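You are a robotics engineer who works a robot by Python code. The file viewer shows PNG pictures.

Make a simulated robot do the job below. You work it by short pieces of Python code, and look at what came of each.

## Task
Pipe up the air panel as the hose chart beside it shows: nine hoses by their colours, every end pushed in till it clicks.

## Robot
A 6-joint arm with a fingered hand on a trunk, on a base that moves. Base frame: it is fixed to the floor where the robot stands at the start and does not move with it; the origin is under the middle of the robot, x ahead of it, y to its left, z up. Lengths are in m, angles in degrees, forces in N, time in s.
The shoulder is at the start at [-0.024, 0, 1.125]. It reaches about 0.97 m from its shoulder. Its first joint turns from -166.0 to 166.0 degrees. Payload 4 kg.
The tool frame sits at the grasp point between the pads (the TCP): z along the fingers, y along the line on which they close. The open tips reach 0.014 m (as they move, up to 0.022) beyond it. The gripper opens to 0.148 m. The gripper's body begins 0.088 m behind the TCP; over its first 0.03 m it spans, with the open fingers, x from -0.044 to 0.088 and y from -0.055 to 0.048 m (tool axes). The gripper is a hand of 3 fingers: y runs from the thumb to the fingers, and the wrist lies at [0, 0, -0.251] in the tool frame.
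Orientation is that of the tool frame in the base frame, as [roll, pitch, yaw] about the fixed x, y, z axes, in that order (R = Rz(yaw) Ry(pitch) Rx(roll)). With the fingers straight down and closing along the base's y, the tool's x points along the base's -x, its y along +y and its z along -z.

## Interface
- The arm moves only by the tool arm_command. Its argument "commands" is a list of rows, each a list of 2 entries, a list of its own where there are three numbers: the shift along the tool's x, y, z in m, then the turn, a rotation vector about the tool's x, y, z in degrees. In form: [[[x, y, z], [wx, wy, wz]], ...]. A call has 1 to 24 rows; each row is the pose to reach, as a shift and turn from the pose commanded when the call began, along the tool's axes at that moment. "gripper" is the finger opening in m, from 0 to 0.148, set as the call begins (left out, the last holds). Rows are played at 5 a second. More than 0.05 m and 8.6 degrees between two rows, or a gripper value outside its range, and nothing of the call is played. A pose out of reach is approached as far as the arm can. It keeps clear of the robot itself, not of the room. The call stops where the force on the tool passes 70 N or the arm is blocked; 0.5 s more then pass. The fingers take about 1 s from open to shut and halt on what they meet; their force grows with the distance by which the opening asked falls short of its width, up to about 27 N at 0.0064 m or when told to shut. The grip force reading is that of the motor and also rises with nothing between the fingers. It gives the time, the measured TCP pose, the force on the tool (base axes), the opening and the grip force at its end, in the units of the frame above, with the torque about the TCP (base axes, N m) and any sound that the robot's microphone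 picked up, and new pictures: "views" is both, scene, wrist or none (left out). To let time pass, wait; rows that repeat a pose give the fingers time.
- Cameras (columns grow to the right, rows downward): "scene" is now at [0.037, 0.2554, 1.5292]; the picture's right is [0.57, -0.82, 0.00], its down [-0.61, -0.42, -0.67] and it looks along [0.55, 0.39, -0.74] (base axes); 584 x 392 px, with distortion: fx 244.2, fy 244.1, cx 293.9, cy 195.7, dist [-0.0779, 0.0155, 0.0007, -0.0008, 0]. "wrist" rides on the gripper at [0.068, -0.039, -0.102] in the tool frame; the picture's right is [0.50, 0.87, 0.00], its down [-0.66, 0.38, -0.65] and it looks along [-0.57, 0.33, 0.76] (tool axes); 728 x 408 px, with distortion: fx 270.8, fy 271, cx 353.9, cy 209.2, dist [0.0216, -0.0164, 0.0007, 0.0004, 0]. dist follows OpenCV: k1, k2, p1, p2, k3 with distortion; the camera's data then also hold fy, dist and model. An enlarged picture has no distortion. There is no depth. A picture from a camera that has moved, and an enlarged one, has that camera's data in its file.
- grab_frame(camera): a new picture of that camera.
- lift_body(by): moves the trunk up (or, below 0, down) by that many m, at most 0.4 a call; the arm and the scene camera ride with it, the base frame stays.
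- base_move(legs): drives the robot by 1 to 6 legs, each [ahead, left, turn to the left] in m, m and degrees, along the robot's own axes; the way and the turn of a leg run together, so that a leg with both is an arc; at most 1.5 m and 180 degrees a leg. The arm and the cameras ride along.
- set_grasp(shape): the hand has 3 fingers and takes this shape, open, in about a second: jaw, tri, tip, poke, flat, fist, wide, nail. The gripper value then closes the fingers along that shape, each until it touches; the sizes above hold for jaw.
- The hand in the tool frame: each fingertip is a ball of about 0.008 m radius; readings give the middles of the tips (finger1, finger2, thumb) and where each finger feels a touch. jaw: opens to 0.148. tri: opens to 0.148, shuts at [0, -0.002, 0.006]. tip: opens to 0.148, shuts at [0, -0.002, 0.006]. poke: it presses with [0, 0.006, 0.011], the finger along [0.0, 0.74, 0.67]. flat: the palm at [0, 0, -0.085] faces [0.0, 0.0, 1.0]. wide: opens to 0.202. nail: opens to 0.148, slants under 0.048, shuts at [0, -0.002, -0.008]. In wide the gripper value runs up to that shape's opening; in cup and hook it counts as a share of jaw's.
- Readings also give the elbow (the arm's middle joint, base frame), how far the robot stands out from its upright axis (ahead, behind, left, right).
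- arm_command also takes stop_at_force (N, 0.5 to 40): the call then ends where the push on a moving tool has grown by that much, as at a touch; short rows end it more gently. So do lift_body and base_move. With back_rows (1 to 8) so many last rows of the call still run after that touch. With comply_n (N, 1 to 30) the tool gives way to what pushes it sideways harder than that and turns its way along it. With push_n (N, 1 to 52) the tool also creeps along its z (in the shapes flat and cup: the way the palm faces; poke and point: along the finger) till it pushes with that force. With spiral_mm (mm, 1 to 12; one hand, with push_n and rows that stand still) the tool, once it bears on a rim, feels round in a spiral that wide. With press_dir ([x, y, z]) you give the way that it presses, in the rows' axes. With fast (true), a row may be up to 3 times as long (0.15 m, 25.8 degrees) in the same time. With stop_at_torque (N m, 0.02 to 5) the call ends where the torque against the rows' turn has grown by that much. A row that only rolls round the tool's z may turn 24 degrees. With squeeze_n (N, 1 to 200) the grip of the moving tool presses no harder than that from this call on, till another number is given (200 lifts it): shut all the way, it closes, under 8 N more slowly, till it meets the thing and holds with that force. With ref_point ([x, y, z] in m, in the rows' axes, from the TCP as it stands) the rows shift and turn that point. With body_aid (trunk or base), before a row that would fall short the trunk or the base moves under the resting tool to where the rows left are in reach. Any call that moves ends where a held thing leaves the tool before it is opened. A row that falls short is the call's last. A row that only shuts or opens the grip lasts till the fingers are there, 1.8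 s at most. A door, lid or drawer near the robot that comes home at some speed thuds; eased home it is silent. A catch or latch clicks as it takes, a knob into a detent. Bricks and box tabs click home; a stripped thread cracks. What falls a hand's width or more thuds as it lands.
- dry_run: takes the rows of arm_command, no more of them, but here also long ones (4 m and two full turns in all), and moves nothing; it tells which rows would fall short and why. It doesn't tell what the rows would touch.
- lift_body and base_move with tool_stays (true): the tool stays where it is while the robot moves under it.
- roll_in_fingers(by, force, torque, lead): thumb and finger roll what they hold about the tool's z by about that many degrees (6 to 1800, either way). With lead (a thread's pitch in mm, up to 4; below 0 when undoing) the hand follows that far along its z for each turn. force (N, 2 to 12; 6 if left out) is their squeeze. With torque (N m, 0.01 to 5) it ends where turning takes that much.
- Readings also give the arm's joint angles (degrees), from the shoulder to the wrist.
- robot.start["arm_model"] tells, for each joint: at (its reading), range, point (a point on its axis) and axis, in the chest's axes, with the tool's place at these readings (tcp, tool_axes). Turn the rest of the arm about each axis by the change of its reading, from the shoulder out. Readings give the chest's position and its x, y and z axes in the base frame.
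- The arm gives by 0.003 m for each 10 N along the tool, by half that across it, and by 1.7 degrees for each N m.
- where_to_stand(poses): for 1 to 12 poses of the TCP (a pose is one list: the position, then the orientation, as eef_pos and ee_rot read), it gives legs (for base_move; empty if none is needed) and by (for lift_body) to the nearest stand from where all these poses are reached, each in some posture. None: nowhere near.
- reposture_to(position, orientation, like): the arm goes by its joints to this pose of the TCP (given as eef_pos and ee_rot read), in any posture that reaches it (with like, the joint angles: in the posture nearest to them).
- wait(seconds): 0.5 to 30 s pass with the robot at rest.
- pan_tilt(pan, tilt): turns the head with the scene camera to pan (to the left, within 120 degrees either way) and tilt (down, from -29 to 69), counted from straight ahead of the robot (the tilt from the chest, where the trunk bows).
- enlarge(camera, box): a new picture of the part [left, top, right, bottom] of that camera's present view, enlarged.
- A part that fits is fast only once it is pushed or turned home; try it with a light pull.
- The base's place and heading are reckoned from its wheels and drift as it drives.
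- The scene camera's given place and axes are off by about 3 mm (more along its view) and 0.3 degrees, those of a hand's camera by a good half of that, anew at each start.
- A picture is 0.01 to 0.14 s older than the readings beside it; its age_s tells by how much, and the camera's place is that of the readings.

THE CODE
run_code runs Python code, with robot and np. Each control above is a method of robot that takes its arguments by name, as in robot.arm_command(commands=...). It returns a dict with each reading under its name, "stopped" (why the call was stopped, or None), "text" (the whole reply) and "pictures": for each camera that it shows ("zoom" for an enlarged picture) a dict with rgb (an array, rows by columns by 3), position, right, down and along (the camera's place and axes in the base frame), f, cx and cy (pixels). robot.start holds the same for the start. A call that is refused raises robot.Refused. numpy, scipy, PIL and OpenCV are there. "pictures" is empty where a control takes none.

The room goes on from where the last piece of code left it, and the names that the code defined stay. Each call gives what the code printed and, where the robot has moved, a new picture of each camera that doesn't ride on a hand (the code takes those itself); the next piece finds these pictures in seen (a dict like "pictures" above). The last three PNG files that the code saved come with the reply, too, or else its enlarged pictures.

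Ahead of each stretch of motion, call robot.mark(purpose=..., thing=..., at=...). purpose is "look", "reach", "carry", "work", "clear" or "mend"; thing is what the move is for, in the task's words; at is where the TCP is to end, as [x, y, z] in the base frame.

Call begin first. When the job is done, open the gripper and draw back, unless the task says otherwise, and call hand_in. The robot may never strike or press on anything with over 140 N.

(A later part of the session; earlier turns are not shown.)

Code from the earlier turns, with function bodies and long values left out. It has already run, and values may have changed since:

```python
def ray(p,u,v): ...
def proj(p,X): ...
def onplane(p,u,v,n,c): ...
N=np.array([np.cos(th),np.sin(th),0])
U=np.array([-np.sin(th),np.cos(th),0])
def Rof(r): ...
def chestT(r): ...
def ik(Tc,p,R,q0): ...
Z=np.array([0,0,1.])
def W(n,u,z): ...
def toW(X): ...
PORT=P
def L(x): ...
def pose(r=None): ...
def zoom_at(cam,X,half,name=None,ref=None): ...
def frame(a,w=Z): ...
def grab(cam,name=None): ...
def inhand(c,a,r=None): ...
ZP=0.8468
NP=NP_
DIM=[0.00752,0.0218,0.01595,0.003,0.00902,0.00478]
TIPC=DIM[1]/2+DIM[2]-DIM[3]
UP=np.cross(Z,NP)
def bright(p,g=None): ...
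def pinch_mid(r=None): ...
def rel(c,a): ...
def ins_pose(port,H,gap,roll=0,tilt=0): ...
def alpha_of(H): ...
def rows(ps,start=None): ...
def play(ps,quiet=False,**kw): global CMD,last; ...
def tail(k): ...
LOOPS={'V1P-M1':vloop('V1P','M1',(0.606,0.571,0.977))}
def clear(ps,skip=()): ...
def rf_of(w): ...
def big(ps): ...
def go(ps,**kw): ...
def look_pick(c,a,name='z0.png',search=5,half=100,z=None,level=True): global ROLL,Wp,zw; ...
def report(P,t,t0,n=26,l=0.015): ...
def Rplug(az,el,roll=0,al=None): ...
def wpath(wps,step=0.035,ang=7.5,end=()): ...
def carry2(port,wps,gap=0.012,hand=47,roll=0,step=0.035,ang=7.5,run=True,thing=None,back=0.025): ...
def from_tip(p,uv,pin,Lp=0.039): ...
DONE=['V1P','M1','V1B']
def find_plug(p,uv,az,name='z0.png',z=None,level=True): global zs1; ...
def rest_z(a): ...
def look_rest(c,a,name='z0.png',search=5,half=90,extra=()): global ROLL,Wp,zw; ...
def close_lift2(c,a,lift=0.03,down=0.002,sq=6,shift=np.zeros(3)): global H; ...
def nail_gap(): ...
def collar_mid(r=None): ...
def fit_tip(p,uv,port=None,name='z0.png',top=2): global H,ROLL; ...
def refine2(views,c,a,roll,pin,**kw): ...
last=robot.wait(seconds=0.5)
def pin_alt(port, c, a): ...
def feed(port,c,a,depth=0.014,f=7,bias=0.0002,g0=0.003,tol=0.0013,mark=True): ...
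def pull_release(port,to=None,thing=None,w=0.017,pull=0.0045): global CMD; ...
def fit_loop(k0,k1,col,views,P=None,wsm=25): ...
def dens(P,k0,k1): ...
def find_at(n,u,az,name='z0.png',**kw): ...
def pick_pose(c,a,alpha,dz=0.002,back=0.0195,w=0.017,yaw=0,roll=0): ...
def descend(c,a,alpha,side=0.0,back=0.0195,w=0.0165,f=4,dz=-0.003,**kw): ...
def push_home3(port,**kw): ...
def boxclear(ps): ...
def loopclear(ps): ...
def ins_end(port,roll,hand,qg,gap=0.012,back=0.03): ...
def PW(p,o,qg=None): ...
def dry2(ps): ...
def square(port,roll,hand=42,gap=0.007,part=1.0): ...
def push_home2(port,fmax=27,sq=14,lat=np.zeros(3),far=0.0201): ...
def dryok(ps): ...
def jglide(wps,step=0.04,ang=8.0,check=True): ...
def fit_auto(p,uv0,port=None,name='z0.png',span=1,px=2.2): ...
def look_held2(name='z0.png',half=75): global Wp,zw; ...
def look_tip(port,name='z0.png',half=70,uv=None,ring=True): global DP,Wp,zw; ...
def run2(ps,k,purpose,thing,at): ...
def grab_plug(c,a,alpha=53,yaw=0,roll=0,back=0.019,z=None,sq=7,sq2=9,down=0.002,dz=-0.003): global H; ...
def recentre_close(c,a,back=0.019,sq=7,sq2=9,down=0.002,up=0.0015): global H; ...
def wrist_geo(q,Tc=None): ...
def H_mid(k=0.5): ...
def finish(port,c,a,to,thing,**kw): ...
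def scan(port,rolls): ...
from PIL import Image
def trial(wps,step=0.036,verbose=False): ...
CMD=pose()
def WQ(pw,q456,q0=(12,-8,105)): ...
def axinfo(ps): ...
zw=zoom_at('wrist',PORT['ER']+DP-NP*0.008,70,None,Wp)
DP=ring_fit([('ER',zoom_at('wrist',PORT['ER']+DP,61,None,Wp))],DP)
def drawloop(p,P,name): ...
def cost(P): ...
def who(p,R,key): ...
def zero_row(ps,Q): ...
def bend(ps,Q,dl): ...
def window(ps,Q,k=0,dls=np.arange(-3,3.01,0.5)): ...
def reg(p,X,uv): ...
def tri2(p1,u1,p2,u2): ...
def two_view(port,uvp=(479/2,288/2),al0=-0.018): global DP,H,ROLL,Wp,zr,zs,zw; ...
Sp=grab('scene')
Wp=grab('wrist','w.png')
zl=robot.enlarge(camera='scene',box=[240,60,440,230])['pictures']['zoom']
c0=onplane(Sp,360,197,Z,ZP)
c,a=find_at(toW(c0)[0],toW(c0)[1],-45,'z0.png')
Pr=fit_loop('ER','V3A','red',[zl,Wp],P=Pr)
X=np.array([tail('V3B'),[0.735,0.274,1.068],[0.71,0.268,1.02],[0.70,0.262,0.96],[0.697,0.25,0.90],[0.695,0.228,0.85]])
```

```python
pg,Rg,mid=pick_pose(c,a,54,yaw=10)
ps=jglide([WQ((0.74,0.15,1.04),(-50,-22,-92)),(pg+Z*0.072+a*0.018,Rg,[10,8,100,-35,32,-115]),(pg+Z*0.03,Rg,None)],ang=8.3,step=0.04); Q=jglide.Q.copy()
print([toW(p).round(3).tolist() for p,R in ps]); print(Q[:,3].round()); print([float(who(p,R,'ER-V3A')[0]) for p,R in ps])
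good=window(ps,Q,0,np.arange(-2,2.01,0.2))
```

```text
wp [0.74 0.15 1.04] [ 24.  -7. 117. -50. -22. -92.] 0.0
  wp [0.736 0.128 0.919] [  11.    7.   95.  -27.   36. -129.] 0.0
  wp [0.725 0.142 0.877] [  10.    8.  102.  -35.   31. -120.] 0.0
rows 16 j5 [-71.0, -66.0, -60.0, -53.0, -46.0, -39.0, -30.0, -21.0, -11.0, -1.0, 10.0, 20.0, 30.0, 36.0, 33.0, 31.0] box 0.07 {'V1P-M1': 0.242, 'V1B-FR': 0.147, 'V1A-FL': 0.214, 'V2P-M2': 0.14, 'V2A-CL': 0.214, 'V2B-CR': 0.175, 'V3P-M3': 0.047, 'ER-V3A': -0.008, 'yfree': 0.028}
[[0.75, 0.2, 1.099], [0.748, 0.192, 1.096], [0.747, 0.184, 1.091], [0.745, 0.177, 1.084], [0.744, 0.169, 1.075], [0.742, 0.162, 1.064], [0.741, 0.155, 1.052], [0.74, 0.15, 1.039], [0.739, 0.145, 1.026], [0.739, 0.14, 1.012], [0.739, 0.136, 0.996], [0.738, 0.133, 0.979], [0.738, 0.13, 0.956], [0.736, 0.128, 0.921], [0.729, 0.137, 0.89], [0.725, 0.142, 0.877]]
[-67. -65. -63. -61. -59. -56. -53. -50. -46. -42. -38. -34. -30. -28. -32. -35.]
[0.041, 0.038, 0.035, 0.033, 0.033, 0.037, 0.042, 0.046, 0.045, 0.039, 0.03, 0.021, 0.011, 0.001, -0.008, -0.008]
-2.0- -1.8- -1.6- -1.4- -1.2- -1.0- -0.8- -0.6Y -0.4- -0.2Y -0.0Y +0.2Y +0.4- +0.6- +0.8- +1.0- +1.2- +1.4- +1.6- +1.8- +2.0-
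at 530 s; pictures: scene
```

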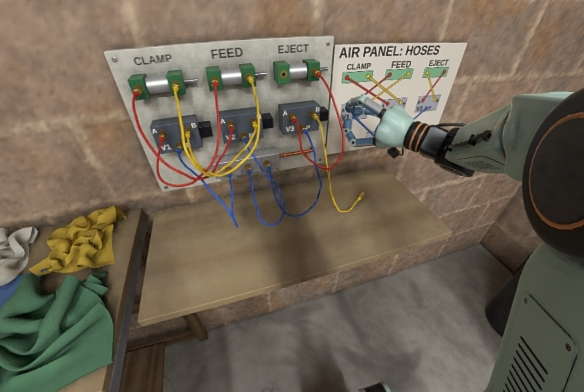

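```python
pb=bend(ps,Q,-0.08); pb[-1]=ps[-1]
robot.mark(purpose='reach',thing='free end of the yellow hose from V3 B',at=L(pg))
go(pb,gripper=0.017)
if not last['stopped']: c1,a1=look_rest(c,a)
```

```text
t 534.0 tcp [0.7269 0.1453 0.875 ] F [-0.4 -0.3 -0.1] w 0.018 grip 0.1 q [   9.    8.  102.  -35.   31. -120.] 
    off cmd mm [ 2.   2.8 -2.2] deg [0.1 0.1 0.2]
plug [0.7272 0.1377 0.8471] az -53.0 el -1.0 roll 25.0 score 121.0
tips C,A,B (along,side,up) mm [[2.2, 3.3, 44.1], [-15.2, -11.6, 29.6], [-20.7, 15.3, 30.6]] alpha 53.7
touch [None, None, None]
at 534 s; pictures: scene, w.png, z0.png
```

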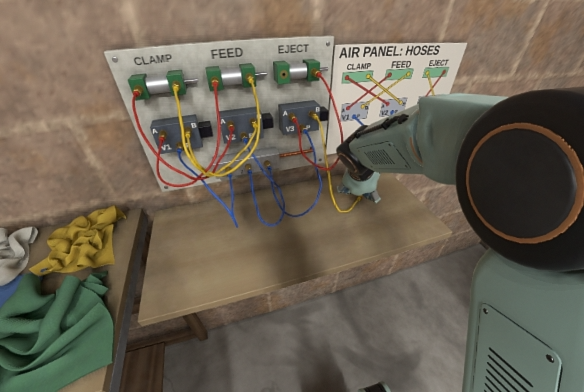

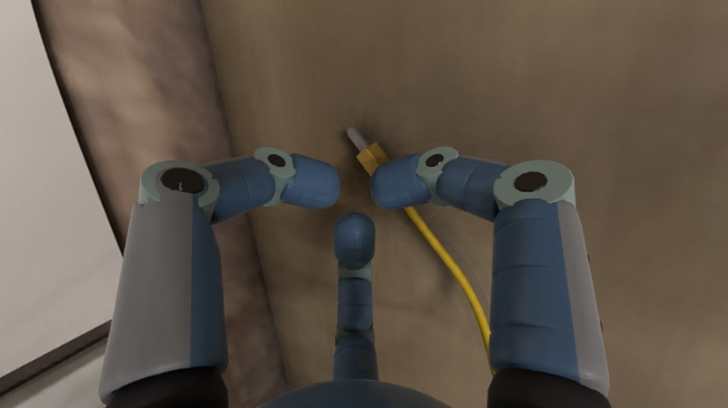

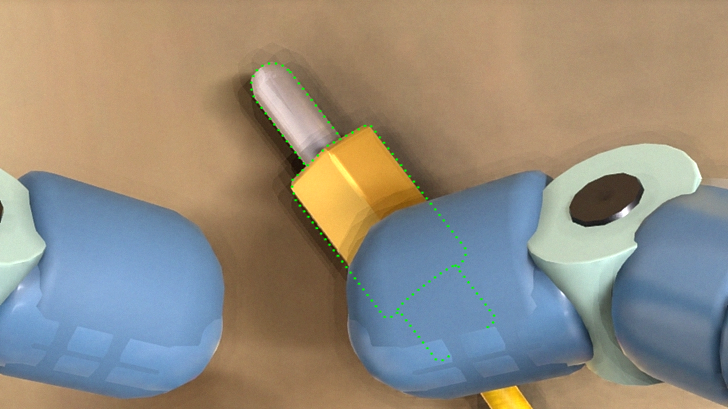

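```python
descend(c1,a1,54,yaw=7,back=0.0188,dz=-0.003)
c2,a2=look_pick(c1,a1,search=4,name='z1.png',z=c1[2],level=True)
m=np.array([(pinch_mid()-c2)@v for v in frame(a2)]); print(m)
if -0.0198<m[0]<-0.0172 and abs(m[1])<0.0025 and m[2]<0.005:
    p_,R_=CMD; play([(p_-Z*0.002,R_)]*3,gripper=0.0,squeeze_n=7); rel(c2,a2); H=inhand(c2,a2); p_,R_=CMD
    play([(p_+Z*d+a2*d*0.25,R_) for d in (0.005,0.013,0.023,0.032)],squeeze_n=9); print(last['fingertips'],last.get('touch'),nail_gap())
    c3,a3=look_held2(); print(alpha_of(H),H)
else: print('not closing')
```

```text
t 536.2 tcp [0.7226 0.1437 0.8478] F [ 0.  -0.7  1.1] w 0.018 grip 0.0 q [   9.   10.  103.  -39.   30. -112.] | stopped in row 7: the force on the tool changed by as much a
    off cmd mm [0.5 1.  0. ] deg [-0.2 -0.2  0.2]
tips C,A,B (along,side,up) mm [[1.6, -0.7, 16.7], [-16.8, -15.8, 2.1], [-21.0, 13.5, 4.0]] alpha 54.0
touch [None, [-26.9, -36.1, -8.8], None]
plug [0.7266 0.1364 0.8471] az -53.6 el 0.0 roll 36.0 n 219 med 0.53 score 122.0
tips C,A,B (along,side,up) mm [[1.1, 0.5, 16.7], [-17.3, -14.8, 2.4], [-21.8, 14.5, 4.4]] alpha 55.1
touch [None, [-27.4, -35.1, -8.4], None]
[-0.0195 -0.0001  0.0034]
t 537.2 tcp [0.7227 0.1429 0.8473] F [-1.5  0.3  5.8] w 0.0134 grip 5.2 q [   9.   10.  103.  -40.   30. -112.] 
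    off cmd mm [0.7 0.2 1.5] deg [-0.2 -0.4  0.2]
tips C,A,B (along,side,up) mm [[-1.9, 0.9, 16.1], [-14.9, -12.1, 2.6], [-18.0, 10.4, 5.0]] alpha 55.0
touch [[-1.8, -0.7, 7.4], [-11.4, -5.8, -1.4], [-16.0, 4.4, -0.3]]
t 538.4 tcp [0.7257 0.1363 0.8774] F [ 0.6 -0.9 -1. ] w 0.0107 grip 9.2 q [  10.    9.  100.  -34.   33. -118.] 
    off cmd mm [-1.1  0.1 -0.4] deg [-0.2 -0.2  0.2]
[[0.0099, 0.0043, -0.0089], [-0.0106, 0.0044, -0.0096], [0.0002, -0.011, -0.0106]] [[0.0042, 0.0053, -0.0036], [-0.0039, 0.0054, -0.0022], [-0.0018, -0.0061, -0.0043]] 0.008220705565825843
plug [0.7341 0.1309 0.8749] az -44.2 el -13.3 roll 29.0 n 117 med 0.39 score 80.0 pin along -15.9 off 2.0 
tips C,A,B (along,side,up) mm [[-10.8, -2.1, 15.4], [-19.9, -11.5, 2.8], [-19.9, 9.0, 3.2]] alpha 41.4
touch [[-9.3, -0.1, 7.6], [-16.4, -5.9, -1.4], [-15.2, 2.1, -2.4]]
41.39565246121259 (array([-0.0022, -0.0065,  0.0077]), array([-0.0278, -0.6607,  0.7502]))
at 538 s; pictures: scene, z1.png, w.png, z0.png
```

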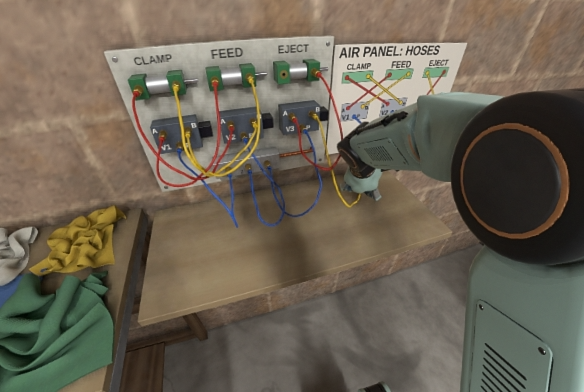

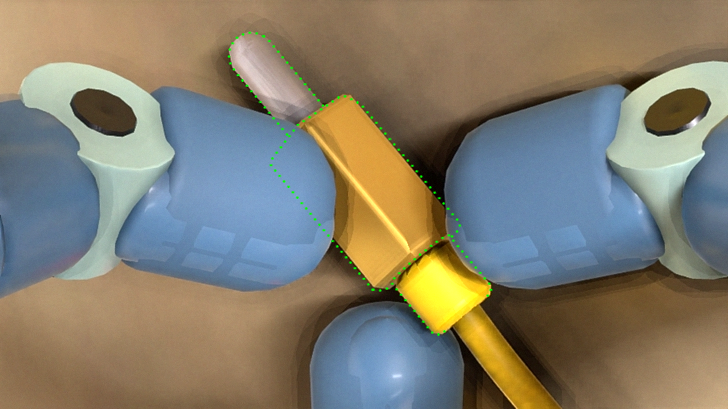

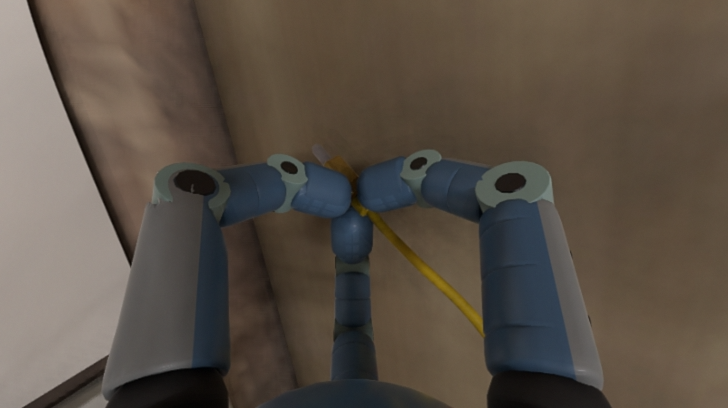

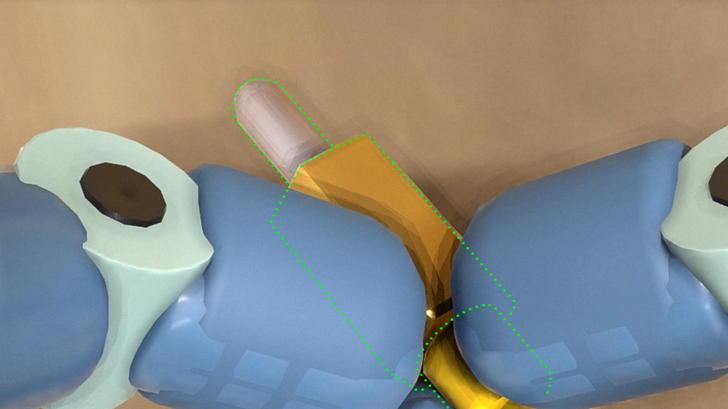

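```python
del LOOPS['yfree']
for roll in (20,25,30,40,50,60):
    o=[]
    for g in (0.028,0.012,0,-0.017):
        p,R=ins_pose(PORT['EL'],H,g,roll=roll); o.append(float(who(p,R,'ER-V3A')[0]))
    print(roll,o,who(p,R,'ER-V3A')[1],boxclear([(p,R)]),ik(chestT(last),p,R,np.array([8,-3,75,-144,-48,-5.]))[0].round())
RL=26; qg=[7,-6,80,-148,-47,-5]
E=ins_end('EL',RL,39,qg,back=0.02); pe,Re=E[-1][:2]; print(toW(pe))
R45=ins_pose(PORT['EL'],H,0.012,roll=42,tilt=4)[1]; R32=ins_pose(PORT['EL'],H,0.012,roll=32,tilt=3)[1]
wps=[WQ((0.718,0.13,0.975),(-46,26,-110)),WQ((0.705,0.15,1.10),(-62,-22,-88)),(W(0.695,0.215,1.195),R45,[30,-10,90,-110,-60,-25]),(W(0.70,0.30,1.215),R32,[18,-10,88,-130,-50,-15]),(E[0][0]+Z*0.005,Re,qg),E[1]]
ps=jglide(wps,step=0.036); Q=jglide.Q.copy()
print([toW(p).round(3).tolist() for p,R in ps]); print(Q.round()); print(axinfo(ps)); print([float(who(p,R,'ER-V3A')[0]) for p,R in ps])
good=window(ps,Q,0,np.arange(-2,2.01,0.2))
```

```text
20 [0.029, 0.021, 0.017, 0.013] 9 0.005 [   3.   -2.   70. -160.  -50.    2.]
25 [0.028, 0.02, 0.016, 0.014] 9 0.005 [   6.   -2.   71. -153.  -50.   -0.]
30 [0.027, 0.02, 0.017, 0.015] 9 0.005 [   8.   -2.   73. -146.  -50.   -2.]
40 [0.028, 0.023, 0.02, 0.016] 11 0.005 [  12.   -1.   75. -133.  -51.   -6.]
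50 [0.032, 0.025, 0.022, 0.016] 12 0.006 [  15.   -1.   78. -120.  -52.  -10.]
60 [0.026, 0.022, 0.02, 0.015] 13 0.004 [  17.   -1.   82. -108.  -54.  -13.]
[0.7517 0.3434 1.1841]
  wp [0.718 0.13  0.975] [  11.   -2.  106.  -46.   26. -110.] 0.0
  wp [0.705 0.15  1.1  ] [ 27. -15. 118. -62. -22. -88.] 0.0
  wp [0.695 0.215 1.195] [  38.   -8.   87. -112.  -67.  -27.] 0.0
  wp [0.7   0.3   1.215] [  20.  -14.   85. -133.  -54.  -13.] 0.0
  wp [0.732 0.344 1.189] [   7.  -11.   84. -150.  -45.   -3.] 0.0
  wp [0.752 0.343 1.184] [   6.   -8.   81. -150.  -44.   -3.] 0.0
rows 19 j5 [33.0, 31.0, 27.0, 20.0, 11.0, 1.0, -10.0, -21.0, -32.0, -43.0, -52.0, -60.0, -66.0, -65.0, -60.0, -54.0, -47.0, -45.0, -44.0] box 0.033 {'V1P-M1': 0.244, 'V1B-FR': 0.04, 'V1A-FL': 0.107, 'V2P-M2': 0.148, 'V2A-CL': 0.137, 'V2B-CR': 0.109, 'V3P-M3': 0.054, 'ER-V3A': -0.009}
[[0.725, 0.134, 0.896], [0.722, 0.131, 0.931], [0.719, 0.13, 0.967], [0.715, 0.131, 1.002], [0.713, 0.134, 1.029], [0.71, 0.138, 1.052], [0.708, 0.143, 1.074], [0.705, 0.149, 1.098], [0.703, 0.157, 1.121], [0.7, 0.166, 1.141], [0.698, 0.177, 1.158], [0.696, 0.189, 1.174], [0.695, 0.205, 1.188], [0.695, 0.234, 1.203], [0.697, 0.269, 1.211], [0.701, 0.304, 1.215], [0.716, 0.334, 1.2], [0.739, 0.344, 1.187], [0.752, 0.343, 1.184]]
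[[  10.    7.  100.  -36.   33. -118.]
 [  10.    3.  103.  -40.   31. -115.]
 [  10.   -2.  105.  -45.   27. -111.]
 [  12.   -6.  109.  -49.   20. -107.]
 [  15.  -10.  112.  -52.   11. -103.]
 [  18.  -12.  115.  -54.    1.  -99.]
 [  22.  -14.  117.  -57.  -10.  -95.]
 [  27.  -15.  118.  -62.  -21.  -89.]
 [  31.  -15.  117.  -69.  -32.  -79.]
 [  36.  -14.  113.  -78.  -43.  -67.]
 [  39.  -12.  107.  -87.  -52.  -55.]
 [  41.  -10.   99.  -97.  -60.  -43.]
 [  40.   -8.   90. -107.  -66.  -32.]
 [  35.   -9.   85. -118.  -65.  -23.]
 [  27.  -12.   84. -126.  -60.  -18.]
 [  19.  -14.   85. -134.  -54.  -13.]
 [  10.  -13.   85. -145.  -47.   -6.]
 [   6.  -10.   83. -150.  -45.   -3.]
 [   6.   -8.   81. -150.  -44.   -3.]]
[(-43, -11), (-42, -6), (-40, -1), (-38, 4), (-36, 9), (-33, 13), (-31, 17), (-28, 21), (-24, 22), (-19, 21), (-14, 17), (-8, 12), (-4, 5), (-2, 1), (-2, 1), (-1, 2), (-1, 2), (-1, 2), (-1, 2)]
[-0.009, 0.003, 0.015, 0.028, 0.04, 0.041, 0.036, 0.031, 0.037, 0.048, 0.053, 0.056, 0.058, 0.05, 0.04, 0.039, 0.037, 0.026, 0.02]
-2.0- -1.8- -1.6- -1.4- -1.2- -1.0- -0.8- -0.6- -0.4- -0.2Y -0.0Y +0.2Y +0.4Y +0.6Y +0.8- +1.0- +1.2- +1.4- +1.6- +1.8- +2.0-
at 538 s; pictures: scene
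```

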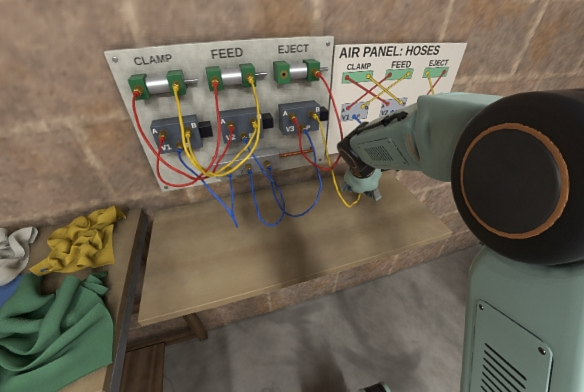

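```python
wps=[WQ((0.718,0.13,0.975),(-46,26,-110)),WQ((0.70,0.15,1.10),(-62,-22,-88)),(W(0.68,0.215,1.19),R45,[30,-10,90,-110,-60,-25]),(W(0.685,0.305,1.205),R32,[18,-10,88,-130,-50,-15]),(E[0][0]+Z*0.004-NP*0.004,Re,qg),E[1]]
ps=jglide(wps,step=0.034); Q=jglide.Q.copy()
good=window(ps,Q,0,np.arange(-1.2,1.21,0.2))
if len(good)>=3 and len(ps)<=23:
    pb=bend(ps,Q,float(np.median(good))); pb[-1]=ps[-1]
    robot.mark(purpose='carry',thing='yellow hose end to the left port of the EJECT cylinder',at=L(pe))
    go(pb); print(last['fingertips'],last.get('touch'),nail_gap())
    if not last['stopped']:
        c3,a3=look_tip('EL'); c3b=pin_alt('EL',c3,a3)
```

```text
wp [0.718 0.13  0.975] [  11.   -2.  106.  -46.   26. -110.] 0.0
  wp [0.7  0.15 1.1 ] [ 27. -16. 119. -62. -22. -88.] 0.0
  wp [0.68  0.215 1.19 ] [  40.  -10.   90. -111.  -68.  -29.] 0.0
  wp [0.685 0.305 1.205] [  20.  -17.   90. -132.  -53.  -15.] 0.0
  wp [0.728 0.344 1.188] [   7.  -12.   85. -150.  -45.   -4.] 0.0
  wp [0.752 0.343 1.184] [   6.   -8.   81. -150.  -44.   -3.] 0.0
rows 20 j5 [33.0, 31.0, 28.0, 23.0, 14.0, 4.0, -7.0, -18.0, -29.0, -40.0, -50.0, -58.0, -65.0, -68.0, -63.0, -57.0, -51.0, -46.0, -44.0, -44.0] box 0.033 {'V1P-M1': 0.244, 'V1B-FR': 0.04, 'V1A-FL': 0.107, 'V2P-M2': 0.147, 'V2A-CL': 0.137, 'V2B-CR': 0.109, 'V3P-M3': 0.054, 'ER-V3A': -0.009}
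-1.2- -1.0- -0.8- -0.6- -0.4- -0.2- -0.0- +0.2- +0.4- +0.6- +0.8- +1.0- +1.2-
at 538 s; pictures: scene
```

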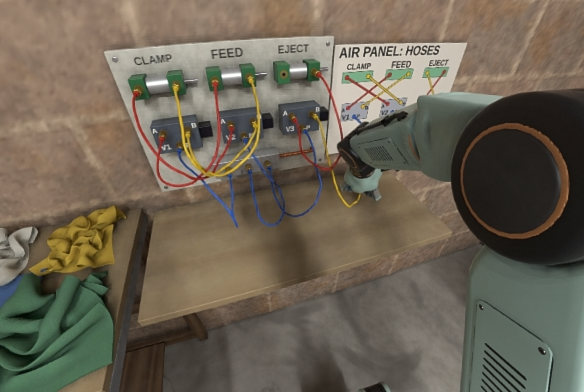

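```python
print(robot.dry_run(commands=rows(bend(ps,Q,0.2)))['text'].split('\n')[0])
cand=[]
for n3,n4,st,u2 in [(0.688,0.69,0.036,0.15),(0.685,0.685,0.036,0.155),(0.69,0.69,0.034,0.155),(0.695,0.69,0.036,0.15)]:
    wps=[WQ((0.718,0.13,0.975),(-46,26,-110)),WQ((0.705,u2,1.10),(-62,-22,-88)),(W(n3,0.22,1.19),R45,[30,-10,90,-110,-60,-25]),(W(n4,0.305,1.207),R32,[18,-10,88,-130,-50,-15]),(E[0][0]+Z*0.004-NP*0.004,Re,qg),E[1]]
    ps=jglide(wps,step=st,check=False); Q=jglide.Q.copy(); print(n3,n4,st,len(ps),Q[3:9,4].round())
    cand.append((ps,Q,window(ps,Q,0,np.arange(-1.2,1.21,0.2))))
```

```text
would fall short: row 11, 12, 13, 14, 15, 16 (row 11: the arm would meet the robot's body; short by 0.015 m and 6.0 degrees; another posture of the arm reaches the last pose; with body_aid the robot looks for a place from which the rows are in reach)
0.688 0.69 0.036 19 [ 20.  11.   1. -10. -21. -32.]
-1.2- -1.0- -0.8- -0.6- -0.4- -0.2Y -0.0Y +0.2Y +0.4Y +0.6- +0.8- +1.0- +1.2-
0.685 0.685 0.036 19 [ 20.  11.   1. -10. -21. -32.]
-1.2- -1.0- -0.8- -0.6- -0.4- -0.2- -0.0- +0.2- +0.4- +0.6- +0.8- +1.0- +1.2-
0.69 0.69 0.034 20 [ 23.  14.   5.  -5. -16. -27.]
-1.2- -1.0- -0.8- -0.6- -0.4Y -0.2Y -0.0Y +0.2Y +0.4Y +0.6- +0.8- +1.0- +1.2-
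0.695 0.69 0.036 19 [ 20.  11.   1. -10. -21. -32.]
-1.2- -1.0- -0.8- -0.6- -0.4- -0.2Y -0.0Y +0.2Y +0.4Y +0.6Y +0.8- +1.0- +1.2-
at 538 s; pictures: scene
```

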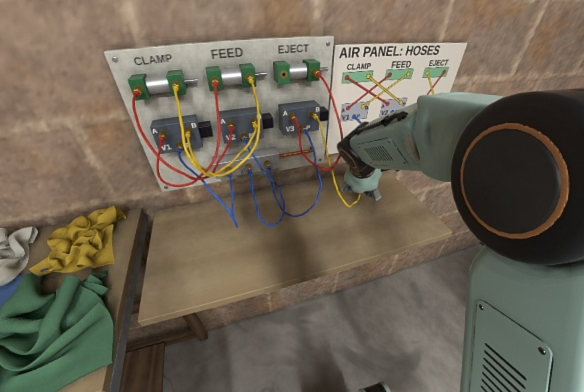

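```python
R38=ins_pose(PORT['EL'],H,0.012,roll=38,tilt=4)[1]
wps=[WQ((0.72,0.132,0.975),(-46,26,-110)),WQ((0.712,0.155,1.10),(-62,-22,-88)),(W(0.702,0.222,1.19),R38,[30,-10,90,-110,-60,-25]),(W(0.695,0.305,1.207),R32,[18,-10,88,-130,-50,-15]),(E[0][0]+Z*0.004-NP*0.004,Re,qg),E[1]]
ps=jglide(wps,step=0.035); Q=jglide.Q.copy(); print([float(who(p,R,'ER-V3A')[0]) for p,R in ps]); print(Q[:,0].max())
good=window(ps,Q,0,np.arange(-1.2,1.21,0.2))
if len(good)>=3 and len(ps)<=23:
    pb=bend(ps,Q,float(np.median(good))); pb[-1]=ps[-1]
    robot.mark(purpose='carry',thing='yellow hose end to the left port of the EJECT cylinder',at=L(pe))
    go(pb); print(last['fingertips'],last.get('touch'),nail_gap())
    if not last['stopped']:
        c3,a3=look_tip('EL'); c3b=pin_alt('EL',c3,a3)
```

```text
wp [0.72  0.132 0.975] [  10.   -2.  106.  -46.   26. -110.] 0.0
  wp [0.712 0.155 1.1  ] [ 26. -14. 117. -62. -22. -88.] 0.0
  wp [0.702 0.222 1.19 ] [  35.   -9.   87. -116.  -63.  -27.] 0.0
  wp [0.695 0.305 1.207] [  19.  -15.   88. -133.  -53.  -14.] 0.0
  wp [0.728 0.344 1.188] [   7.  -12.   85. -150.  -45.   -4.] 0.0
  wp [0.752 0.343 1.184] [   6.   -8.   81. -150.  -44.   -3.] 0.0
rows 19 j5 [33.0, 31.0, 28.0, 21.0, 13.0, 3.0, -8.0, -19.0, -29.0, -40.0, -49.0, -57.0, -62.0, -62.0, -57.0, -52.0, -46.0, -44.0, -44.0] box 0.033 {'V1P-M1': 0.244, 'V1B-FR': 0.04, 'V1A-FL': 0.107, 'V2P-M2': 0.147, 'V2A-CL': 0.137, 'V2B-CR': 0.109, 'V3P-M3': 0.054, 'ER-V3A': -0.009}
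[-0.009, 0.001, 0.012, 0.024, 0.035, 0.039, 0.034, 0.027, 0.028, 0.038, 0.043, 0.044, 0.046, 0.039, 0.034, 0.039, 0.038, 0.026, 0.02]
38.05753371421869
-1.2- -1.0- -0.8- -0.6- -0.4Y -0.2Y -0.0Y +0.2Y +0.4Y +0.6Y +0.8- +1.0- +1.2-
t 542.7 tcp [0.7494 0.3427 1.1814] F [ 0.1  0.4 -0.7] w 0.0101 grip 8.9 q [   6.   -8.   82. -150.  -44.   -3.] 
    off cmd mm [-2.3 -0.7 -2.7] deg [ 0.2  0.3 -0.1]
[[0.0095, 0.0029, -0.0091], [-0.0112, 0.0047, -0.0086], [-0.0002, -0.0095, -0.0109]] [[0.0032, 0.0048, -0.0029], [-0.005, 0.0047, -0.0042], [-0.0021, -0.005, -0.0039]] 0.00830301150185883
panel offset mm [-1.8  0.8 -1.6] [('EL', 72)] rms 0.03
plug [0.7603 0.3449 1.1814] az 3.8 el -1.1 roll 5.0 n 95 med 0.77 score 50.0 pin along -16.8 off 0.1 tip gap 0.0131 left 0.0001 up -0.0039
tips C,A,B (along,side,up) mm [[-14.2, -1.1, 14.5], [-20.9, -10.1, 3.3], [-19.7, 10.6, 1.9]] alpha 36.6
touch [[-11.0, 0.6, 6.8], [-16.5, -4.1, -1.8], [-16.7, 4.1, -0.8]]
by touch: scale 0.998 tip gap 0.0133 left -0.0001 up -0.0038
at 543 s; pictures: scene, w.png, z0.png
```

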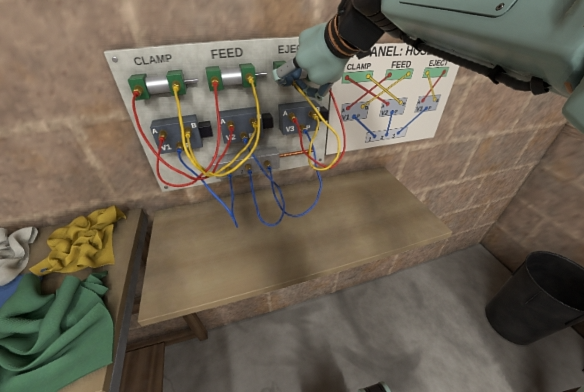

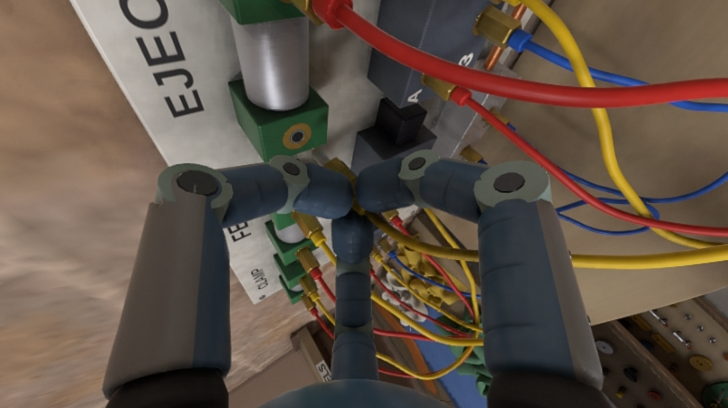

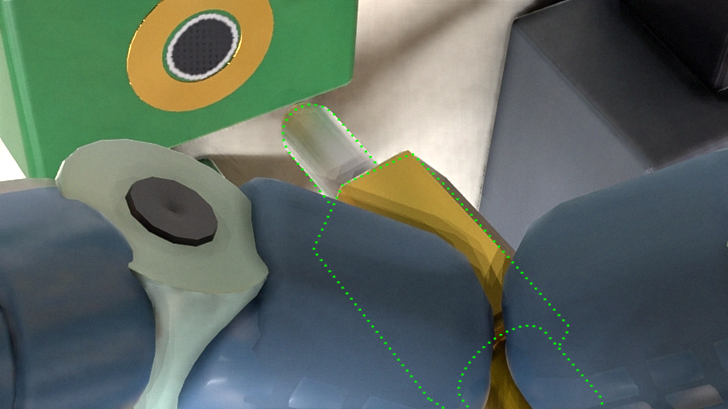

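```python
c3,a3=fit_tip(zw,(309,128),'EL','z1.png',top=4); c3b=pin_alt('EL',c3,a3); c3b=(c3+c3b)/2; H=inhand(c3b,a3)
e=c3b+a3*TIPC-(PORT['EL']+DP); gap=-(e@NP)-DIM[3]; lat=e-NP*(e@NP); p_,R_=CMD; print(gap,toW(lat))
if np.linalg.norm(lat)<0.007:
    robot.mark(purpose='work',thing='yellow hose end into the left port of EJECT',at=L(p_-lat+NP*(gap+0.016)))
    play([(p_-lat*s*0.9+NP*(gap-0.0055)*t,R_) for s,t in ((0.5,0.35),(0.9,0.75),(1,1))])
    c3,a3=look_tip('EL'); c3b=pin_alt('EL',c3,a3)
```

```text
plug [0.7604 0.3449 1.1814] az 3.9 el -1.1 roll 5.0 n 96 med 0.7 score 52.0 pin along -16.8 off 0.1 tip gap 0.0131 left 0.0002 up -0.0039
plug [0.7603 0.3449 1.1814] az 3.8 el -1.1 roll 5.0 n 96 med 0.73 score 51.0 pin along -16.8 off 0.1 tip gap 0.0131 left 0.0001 up -0.0039
plug [0.7603 0.3449 1.1814] az 3.8 el -1.1 roll 5.0 n 95 med 0.75 score 50.0 pin along -16.8 off 0.1 tip gap 0.0131 left 0.0001 up -0.0039
plug [0.7604 0.3449 1.1814] az 3.9 el -1.1 roll 5.0 n 95 med 0.71 score 50.0 pin along -16.8 off 0.1 tip gap 0.0131 left 0.0002 up -0.0039
tips C,A,B (along,side,up) mm [[-14.2, -1.1, 14.6], [-20.9, -10.1, 3.4], [-19.7, 10.6, 1.9]] alpha 36.6
touch [[-11.1, 0.6, 6.8], [-16.5, -4.1, -1.8], [-16.7, 4.2, -0.8]]
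by touch: scale 0.998 tip gap 0.0133 left -0.0001 up -0.0038
0.013174995292515375 [ 0.      0.     -0.0038]
t 544.1 tcp [0.759  0.3422 1.1869] F [ 0.1 -0.2 -0.6] w 0.0093 grip 9.1 q [   6.   -7.   79. -151.  -45.   -2.] 
    off cmd mm [-0.4 -1.1 -0.6] deg [ 0.3  0.2 -0.2]
panel offset mm [-1.7  1.5 -0.2] [('EL', 63)] rms 0.05
plug [0.767  0.3434 1.1874] az 0.4 el 0.5 roll 13.0 n 32 med 0.41 score 19.0 pin along -14.5 off 0.6 tip gap 0.0065 left -0.0035 up 0.0014
tips C,A,B (along,side,up) mm [[-9.0, -1.4, 14.5], [-17.9, -11.0, 2.3], [-17.0, 10.4, 1.9]] alpha 39.2
touch [[-6.4, 0.4, 6.5], [-13.9, -5.3, -1.9], [-14.9, 4.5, -1.5]]
by touch: scale 1.0 tip gap 0.0065 left -0.0035 up 0.0014
at 544 s; pictures: scene, z1.png, w.png, z0.png
```

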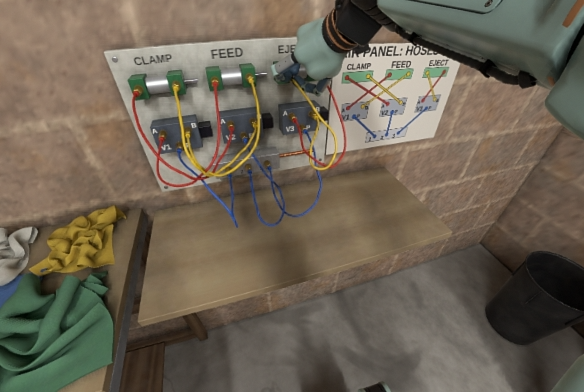

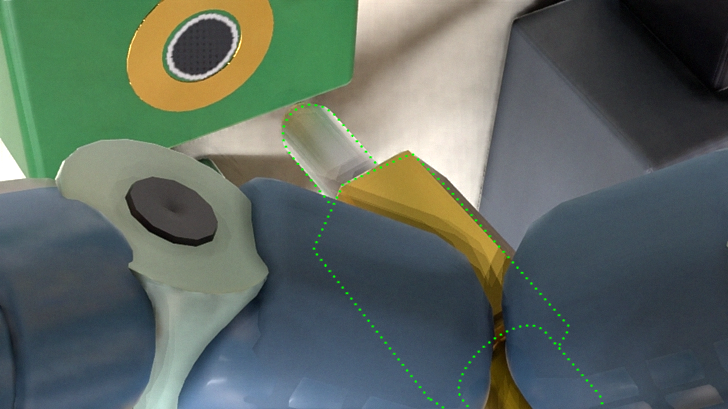

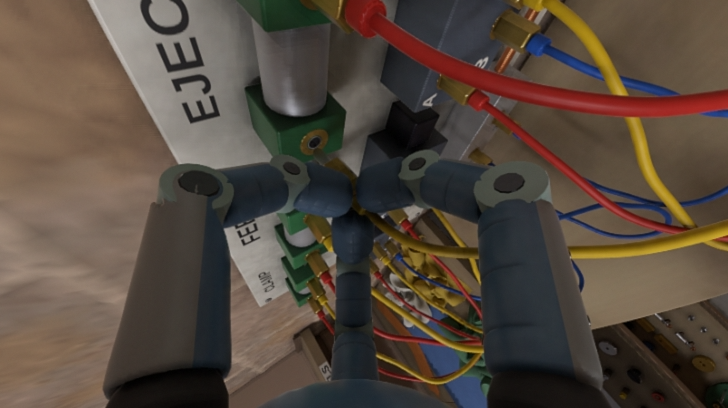

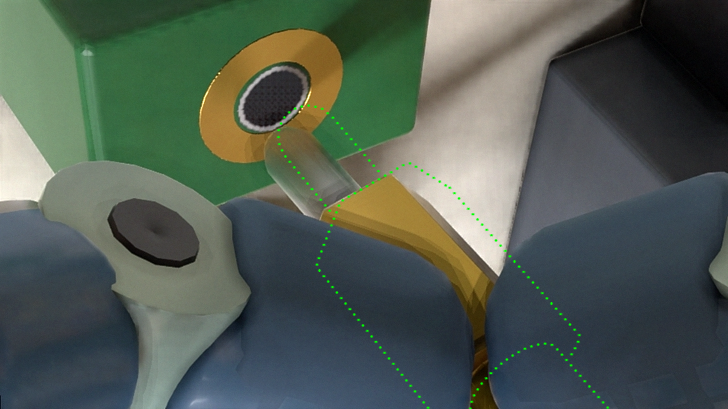

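```python
c3,a3=fit_tip(zw,(291,152),'EL','z0.png',top=4); c3b=pin_alt('EL',c3,a3)
Sp=grab('scene'); zs=zoom_at('scene',PORT['EL']-NP*0.02,14,None,Sp); im=Image.fromarray(bright(zs)); im.resize((im.width*2,im.height*2),Image.LANCZOS).save('z1.png'); print(proj(zs,PORT['EL']+DP)*2,proj(zs,c3+a3*TIPC)*2)
```

```text
plug [0.7681 0.3452 1.1887] az 1.2 el 1.3 roll 12.0 n 51 med 0.3 score 34.0 pin along -15.7 off 2.4 tip gap 0.0054 left -0.0013 up 0.003
plug [0.7681 0.3452 1.1886] az 1.3 el 1.2 roll 12.0 n 50 med 0.33 score 34.0 pin along -15.8 off 2.4 tip gap 0.0053 left -0.0012 up 0.0029
plug [0.7683 0.3452 1.1884] az 4.3 el 0.5 roll 12.0 n 45 med 0.26 score 33.0 pin along -16.0 off 1.7 tip gap 0.0053 left 0.0 up 0.0024
plug [0.7686 0.3456 1.1881] az 4.9 el 0.5 roll 12.0 n 44 med 0.24 score 33.0 pin along -16.3 off 1.6 tip gap 0.0049 left 0.0006 up 0.0021
tips C,A,B (along,side,up) mm [[-10.1, -3.4, 14.2], [-19.2, -12.8, 2.1], [-18.0, 8.6, 1.7]] alpha 39.7
touch [[-7.5, -1.6, 6.2], [-15.2, -7.2, -2.2], [-15.9, 2.7, -1.7]]
by touch: scale 0.992 tip gap 0.006 left -0.0021 up 0.0034
[494.7182 336.913 ] [542.0463 317.7985]
at 544 s; pictures: z0.png, z1.png
```

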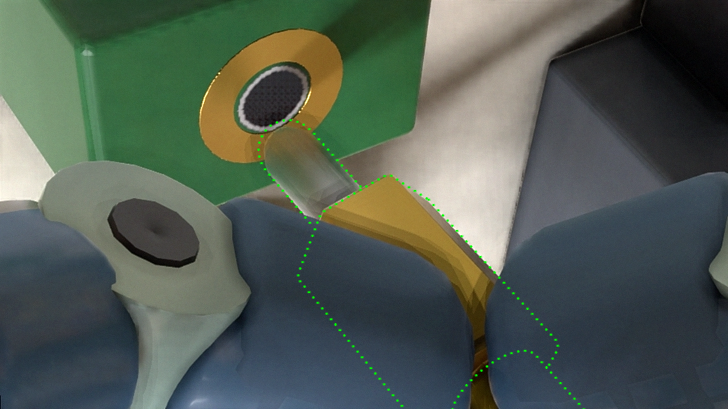

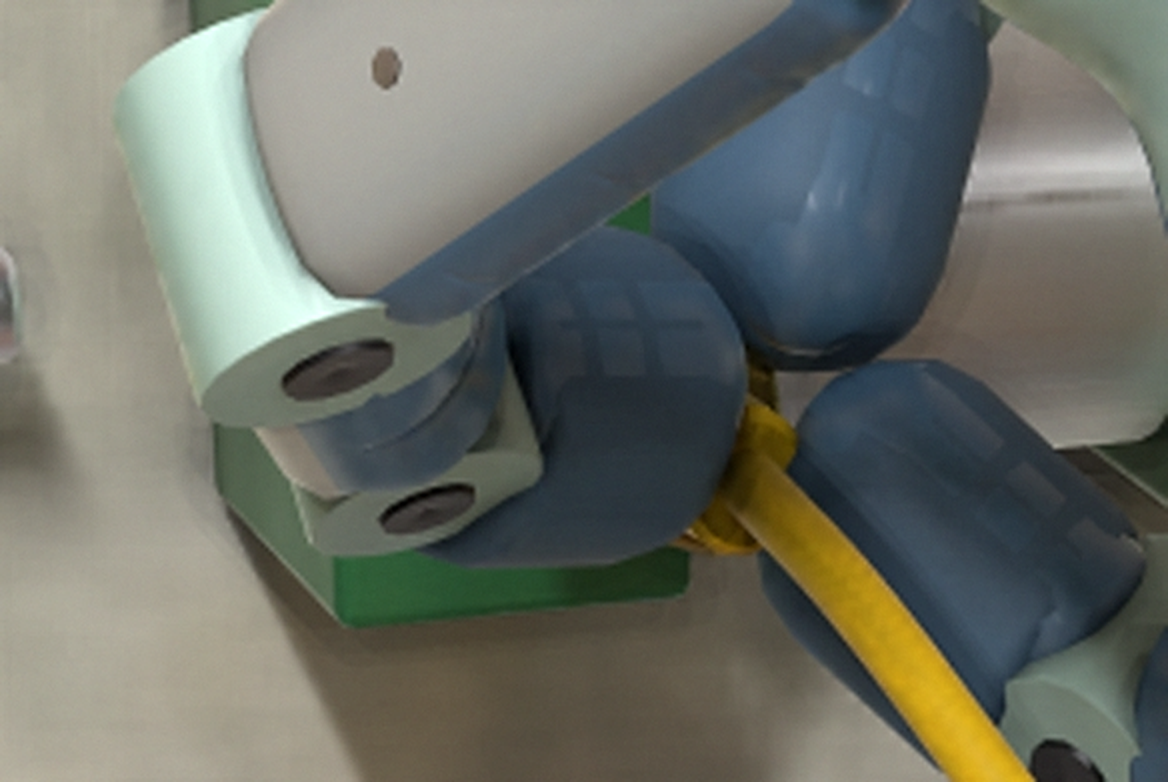

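```python
Wp=grab('wrist'); p_,R_=pose(); print(R_.T@(np.array(Wp['position'])-p_))
zs=zoom_at('scene',PORT['EL']-NP*0.02,14,None,Sp)
# register on the lower corners of the green end block and on the ring of V3 A
zb=zoom_at('scene',(PORT['EL']+PORT['V3A'])/2-NP*0.01,40,None,Sp)
Image.fromarray(bright(zb)).resize((1168,782),Image.LANCZOS).save('z1.png')
for k_ in ('V3A','V3B','V3P','FR'): print(k_,proj(zb,PORT[k_]+DP)*2)
for du in (0.015,-0.015): print(proj(zs,PORT['EL']+DP+UP*du-Z*0.02)*2)
for k in (0.985,1.0,1.015,1.03):
    o=zw['position']; Bk=o+(o*0+onplane(zw,291,152,zw['along'],(c3+a3*TIPC)@np.array(zw['along']))-o)*k
    e=toW(Bk-PORT['EL']-DP); d=Bk-collar_mid(); ak=d/np.linalg.norm(d)
    print(k,(e*1e3).round(1),'pin along',round((TIPC-np.linalg.norm(d))*1e3,1),'az',np.degrees(np.arctan2(ak@U,ak@N)).round(1),'el',np.degrees(np.arcsin(ak[2])).round(1))
```

```text
[ 0.064  -0.0394 -0.0998]
V3A [611.7832 670.4676]
V3B [898.323  634.0103]
V3P [754.168  828.1828]
FR [  8.6698 104.136 ]
[310.5018 644.8116]
[693.9909 608.8397]
0.985 [-10.   -2.7   3.7] pin along -14.2 az 1.8 el 4.6
1.0 [-8.7 -1.2  2.9] pin along -15.5 az 3.9 el 3.3
1.015 [-7.3  0.3  2.1] pin along -16.9 az 5.9 el 2.0
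1.03 [-6.   1.8  1.2] pin along -18.4 az 7.8 el 0.9
at 544 s; pictures: z1.png
```

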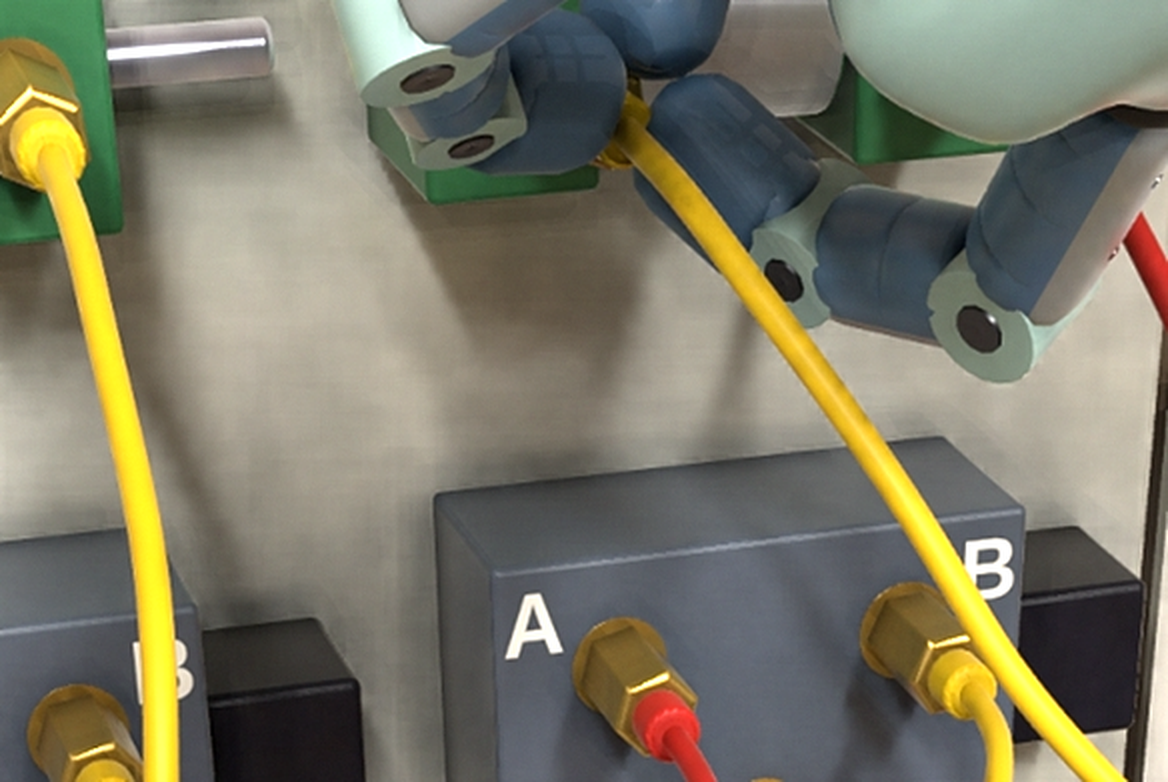

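```python
g=robot.grab_frame(camera='wrist'); print(g.keys()); print(g.get('eef_pos'),last['eef_pos'],g.get('ee_rot'),last['ee_rot'])
raw=g['pictures']['wrist']; print(R_.T@(np.array(raw['position'])-p_), R_.T@np.array(raw['along']), R_.T@np.array(raw['right']))
print(g['text'])
```

```text
dict_keys(['stopped', 'text', 'taken', 'pictures'])
None [0.6687, 0.496, 1.1869] None [-130.0, 26.3, -80.2]
[ 0.0664 -0.0399 -0.1017] [-0.5661  0.3281  0.7562] [ 0.5005  0.8658 -0.0009]
taken
at 544 s; pictures: none, as the robot has not moved
```

```python
st=robot.start; ps_,Rs_=np.array(st['eef_pos'],float),Rof(st); MOUNT=Rs_.T@(np.array(st['pictures']['wrist']['position'])-ps_); print(MOUNT)
pn=np.array(raw['position'])-R_@MOUNT; print('settled by',(toW(pn-p_)*1e3).round(1),'off cmd',(toW(pn-CMD[0])*1e3).round(1))
last=dict(last); last['eef_pos']=pn.tolist()
c3,a3=fit_tip(zw,(291,152),'EL','z0.png',top=4); c3b=pin_alt('EL',c3,a3)
for k in (0.985,1.0,1.015,1.03):
    o=zw['position']; Bk=o+(onplane(zw,291,152,zw['along'],(c3+a3*TIPC)@np.array(zw['along']))-o)*k
    e=toW(Bk-PORT['EL']-DP); d=Bk-collar_mid(); ak=d/np.linalg.norm(d)
    print(k,(e*1e3).round(1),'pin along',round((TIPC-np.linalg.norm(d))*1e3,1),'az',np.degrees(np.arctan2(ak@U,ak@N)).round(1),'el',np.degrees(np.arcsin(ak[2])).round(1))
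```

```text
[ 0.0659 -0.0388 -0.1013]
settled by [ 0.4 -0.9  0.8] off cmd [ 0.1 -2.1  0.1]
plug [0.7674 0.3444 1.1892] az 1.4 el 0.8 roll 12.0 n 52 med 0.38 score 34.0 pin along -14.6 off 2.3 tip gap 0.006 left -0.002 up 0.0034
plug [0.7674 0.3444 1.1892] az 1.4 el 0.8 roll 12.0 n 52 med 0.38 score 34.0 pin along -14.6 off 2.3 tip gap 0.006 left -0.0021 up 0.0034
plug [0.7674 0.3443 1.1893] az 1.5 el 0.6 roll 12.0 n 50 med 0.35 score 33.0 pin along -14.6 off 2.4 tip gap 0.0061 left -0.0021 up 0.0034
plug [0.7674 0.3443 1.1892] az 1.5 el 0.7 roll 12.0 n 50 med 0.37 score 33.0 pin along -14.6 off 2.3 tip gap 0.0061 left -0.0021 up 0.0033
tips C,A,B (along,side,up) mm [[-9.2, -3.4, 14.4], [-18.1, -12.8, 2.2], [-16.9, 8.6, 1.9]] alpha 39.2
touch [[-6.5, -1.6, 6.4], [-14.1, -7.2, -2.0], [-14.8, 2.6, -1.6]]
by touch: scale 0.992 tip gap 0.0067 left -0.0028 up 0.0038
0.985 [-10.6  -3.4   4.1] pin along -13.1 az 2.2 el 4.1
1.0 [-9.3 -1.9  3.2] pin along -14.5 az 4.3 el 2.8
1.015 [-8.  -0.4  2.4] pin along -15.9 az 6.3 el 1.5
1.03 [-6.7  1.1  1.6] pin along -17.3 az 8.2 el 0.3
at 544 s; pictures: z0.png
```

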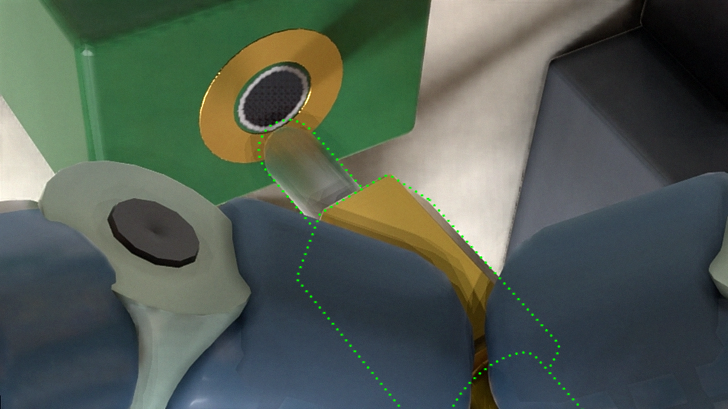

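```python
o,d1=ray(zw,291,152); d1=d1/np.linalg.norm(d1)
for uv2 in [(504,400),(495,400),(512,400)]:
    _,d2=ray(zw,*uv2); nrm=np.cross(d1,d2); nrm/=np.linalg.norm(nrm)
    for uvs in [(718,478),(712,480),(724,476)]:
        os_,ds=ray(zs,uvs[0]/2,uvs[1]/2); t=((o-os_)@nrm)/(ds@nrm); Cc=os_+ds*t
        v=Cc-o; b=v@d1; disc=0.04377**2-(v@v-b*b); Bk=o+d1*(b+np.sqrt(max(disc,0))); ak=(Bk-Cc)/np.linalg.norm(Bk-Cc)
        print(uv2,uvs,'collar',(toW(Cc-PORT['EL']-DP)*1e3).round(1),'tip',(toW(Bk-PORT['EL']-DP)*1e3).round(1),'az',np.degrees(np.arctan2(ak@U,ak@N)).round(1),'el',np.degrees(np.arcsin(ak[2])).round(1))
print('pin',(toW(collar_mid()-PORT['EL']-DP)*1e3).round(1), 'los',toW(d1).round(2))
zz=zoom_at('wrist',c3+a3*0.018,42,None,Wp); Image.fromarray(bright(zz)).save('z1.png')
```

```text
(504, 400) (718, 478) collar [-49.3  -1.8   1.8] tip [-5.7  2.1  1.1] az 5.1 el -1.0
(504, 400) (712, 480) collar [-49.   -1.4   1.7] tip [-5.4  2.5  0.9] az 5.2 el -1.0
(504, 400) (724, 476) collar [-49.6  -2.1   2. ] tip [-6.   1.8  1.3] az 5.1 el -1.0
(495, 400) (718, 478) collar [-51.1  -1.2   2.3] tip [-7.4  0.3  2.1] az 1.9 el -0.3
(495, 400) (712, 480) collar [-50.8  -0.9   2.1] tip [-7.   0.6  1.9] az 2.0 el -0.3
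(495, 400) (724, 476) collar [-51.4  -1.5   2.5] tip [-7.7 -0.1  2.3] az 1.9 el -0.3
(512, 400) (718, 478) collar [-47.9  -2.2   1.5] tip [-4.5  3.5  0.3] az 7.5 el -1.5
(512, 400) (712, 480) collar [-47.6  -1.9   1.3] tip [-4.2  3.9  0.1] az 7.6 el -1.5
(512, 400) (724, 476) collar [-48.2  -2.5   1.6] tip [-4.8  3.2  0.5] az 7.5 el -1.5
pin [-47.4  -4.8   1.4] los [ 0.61  0.7  -0.38]
at 544 s; pictures: z1.png
```

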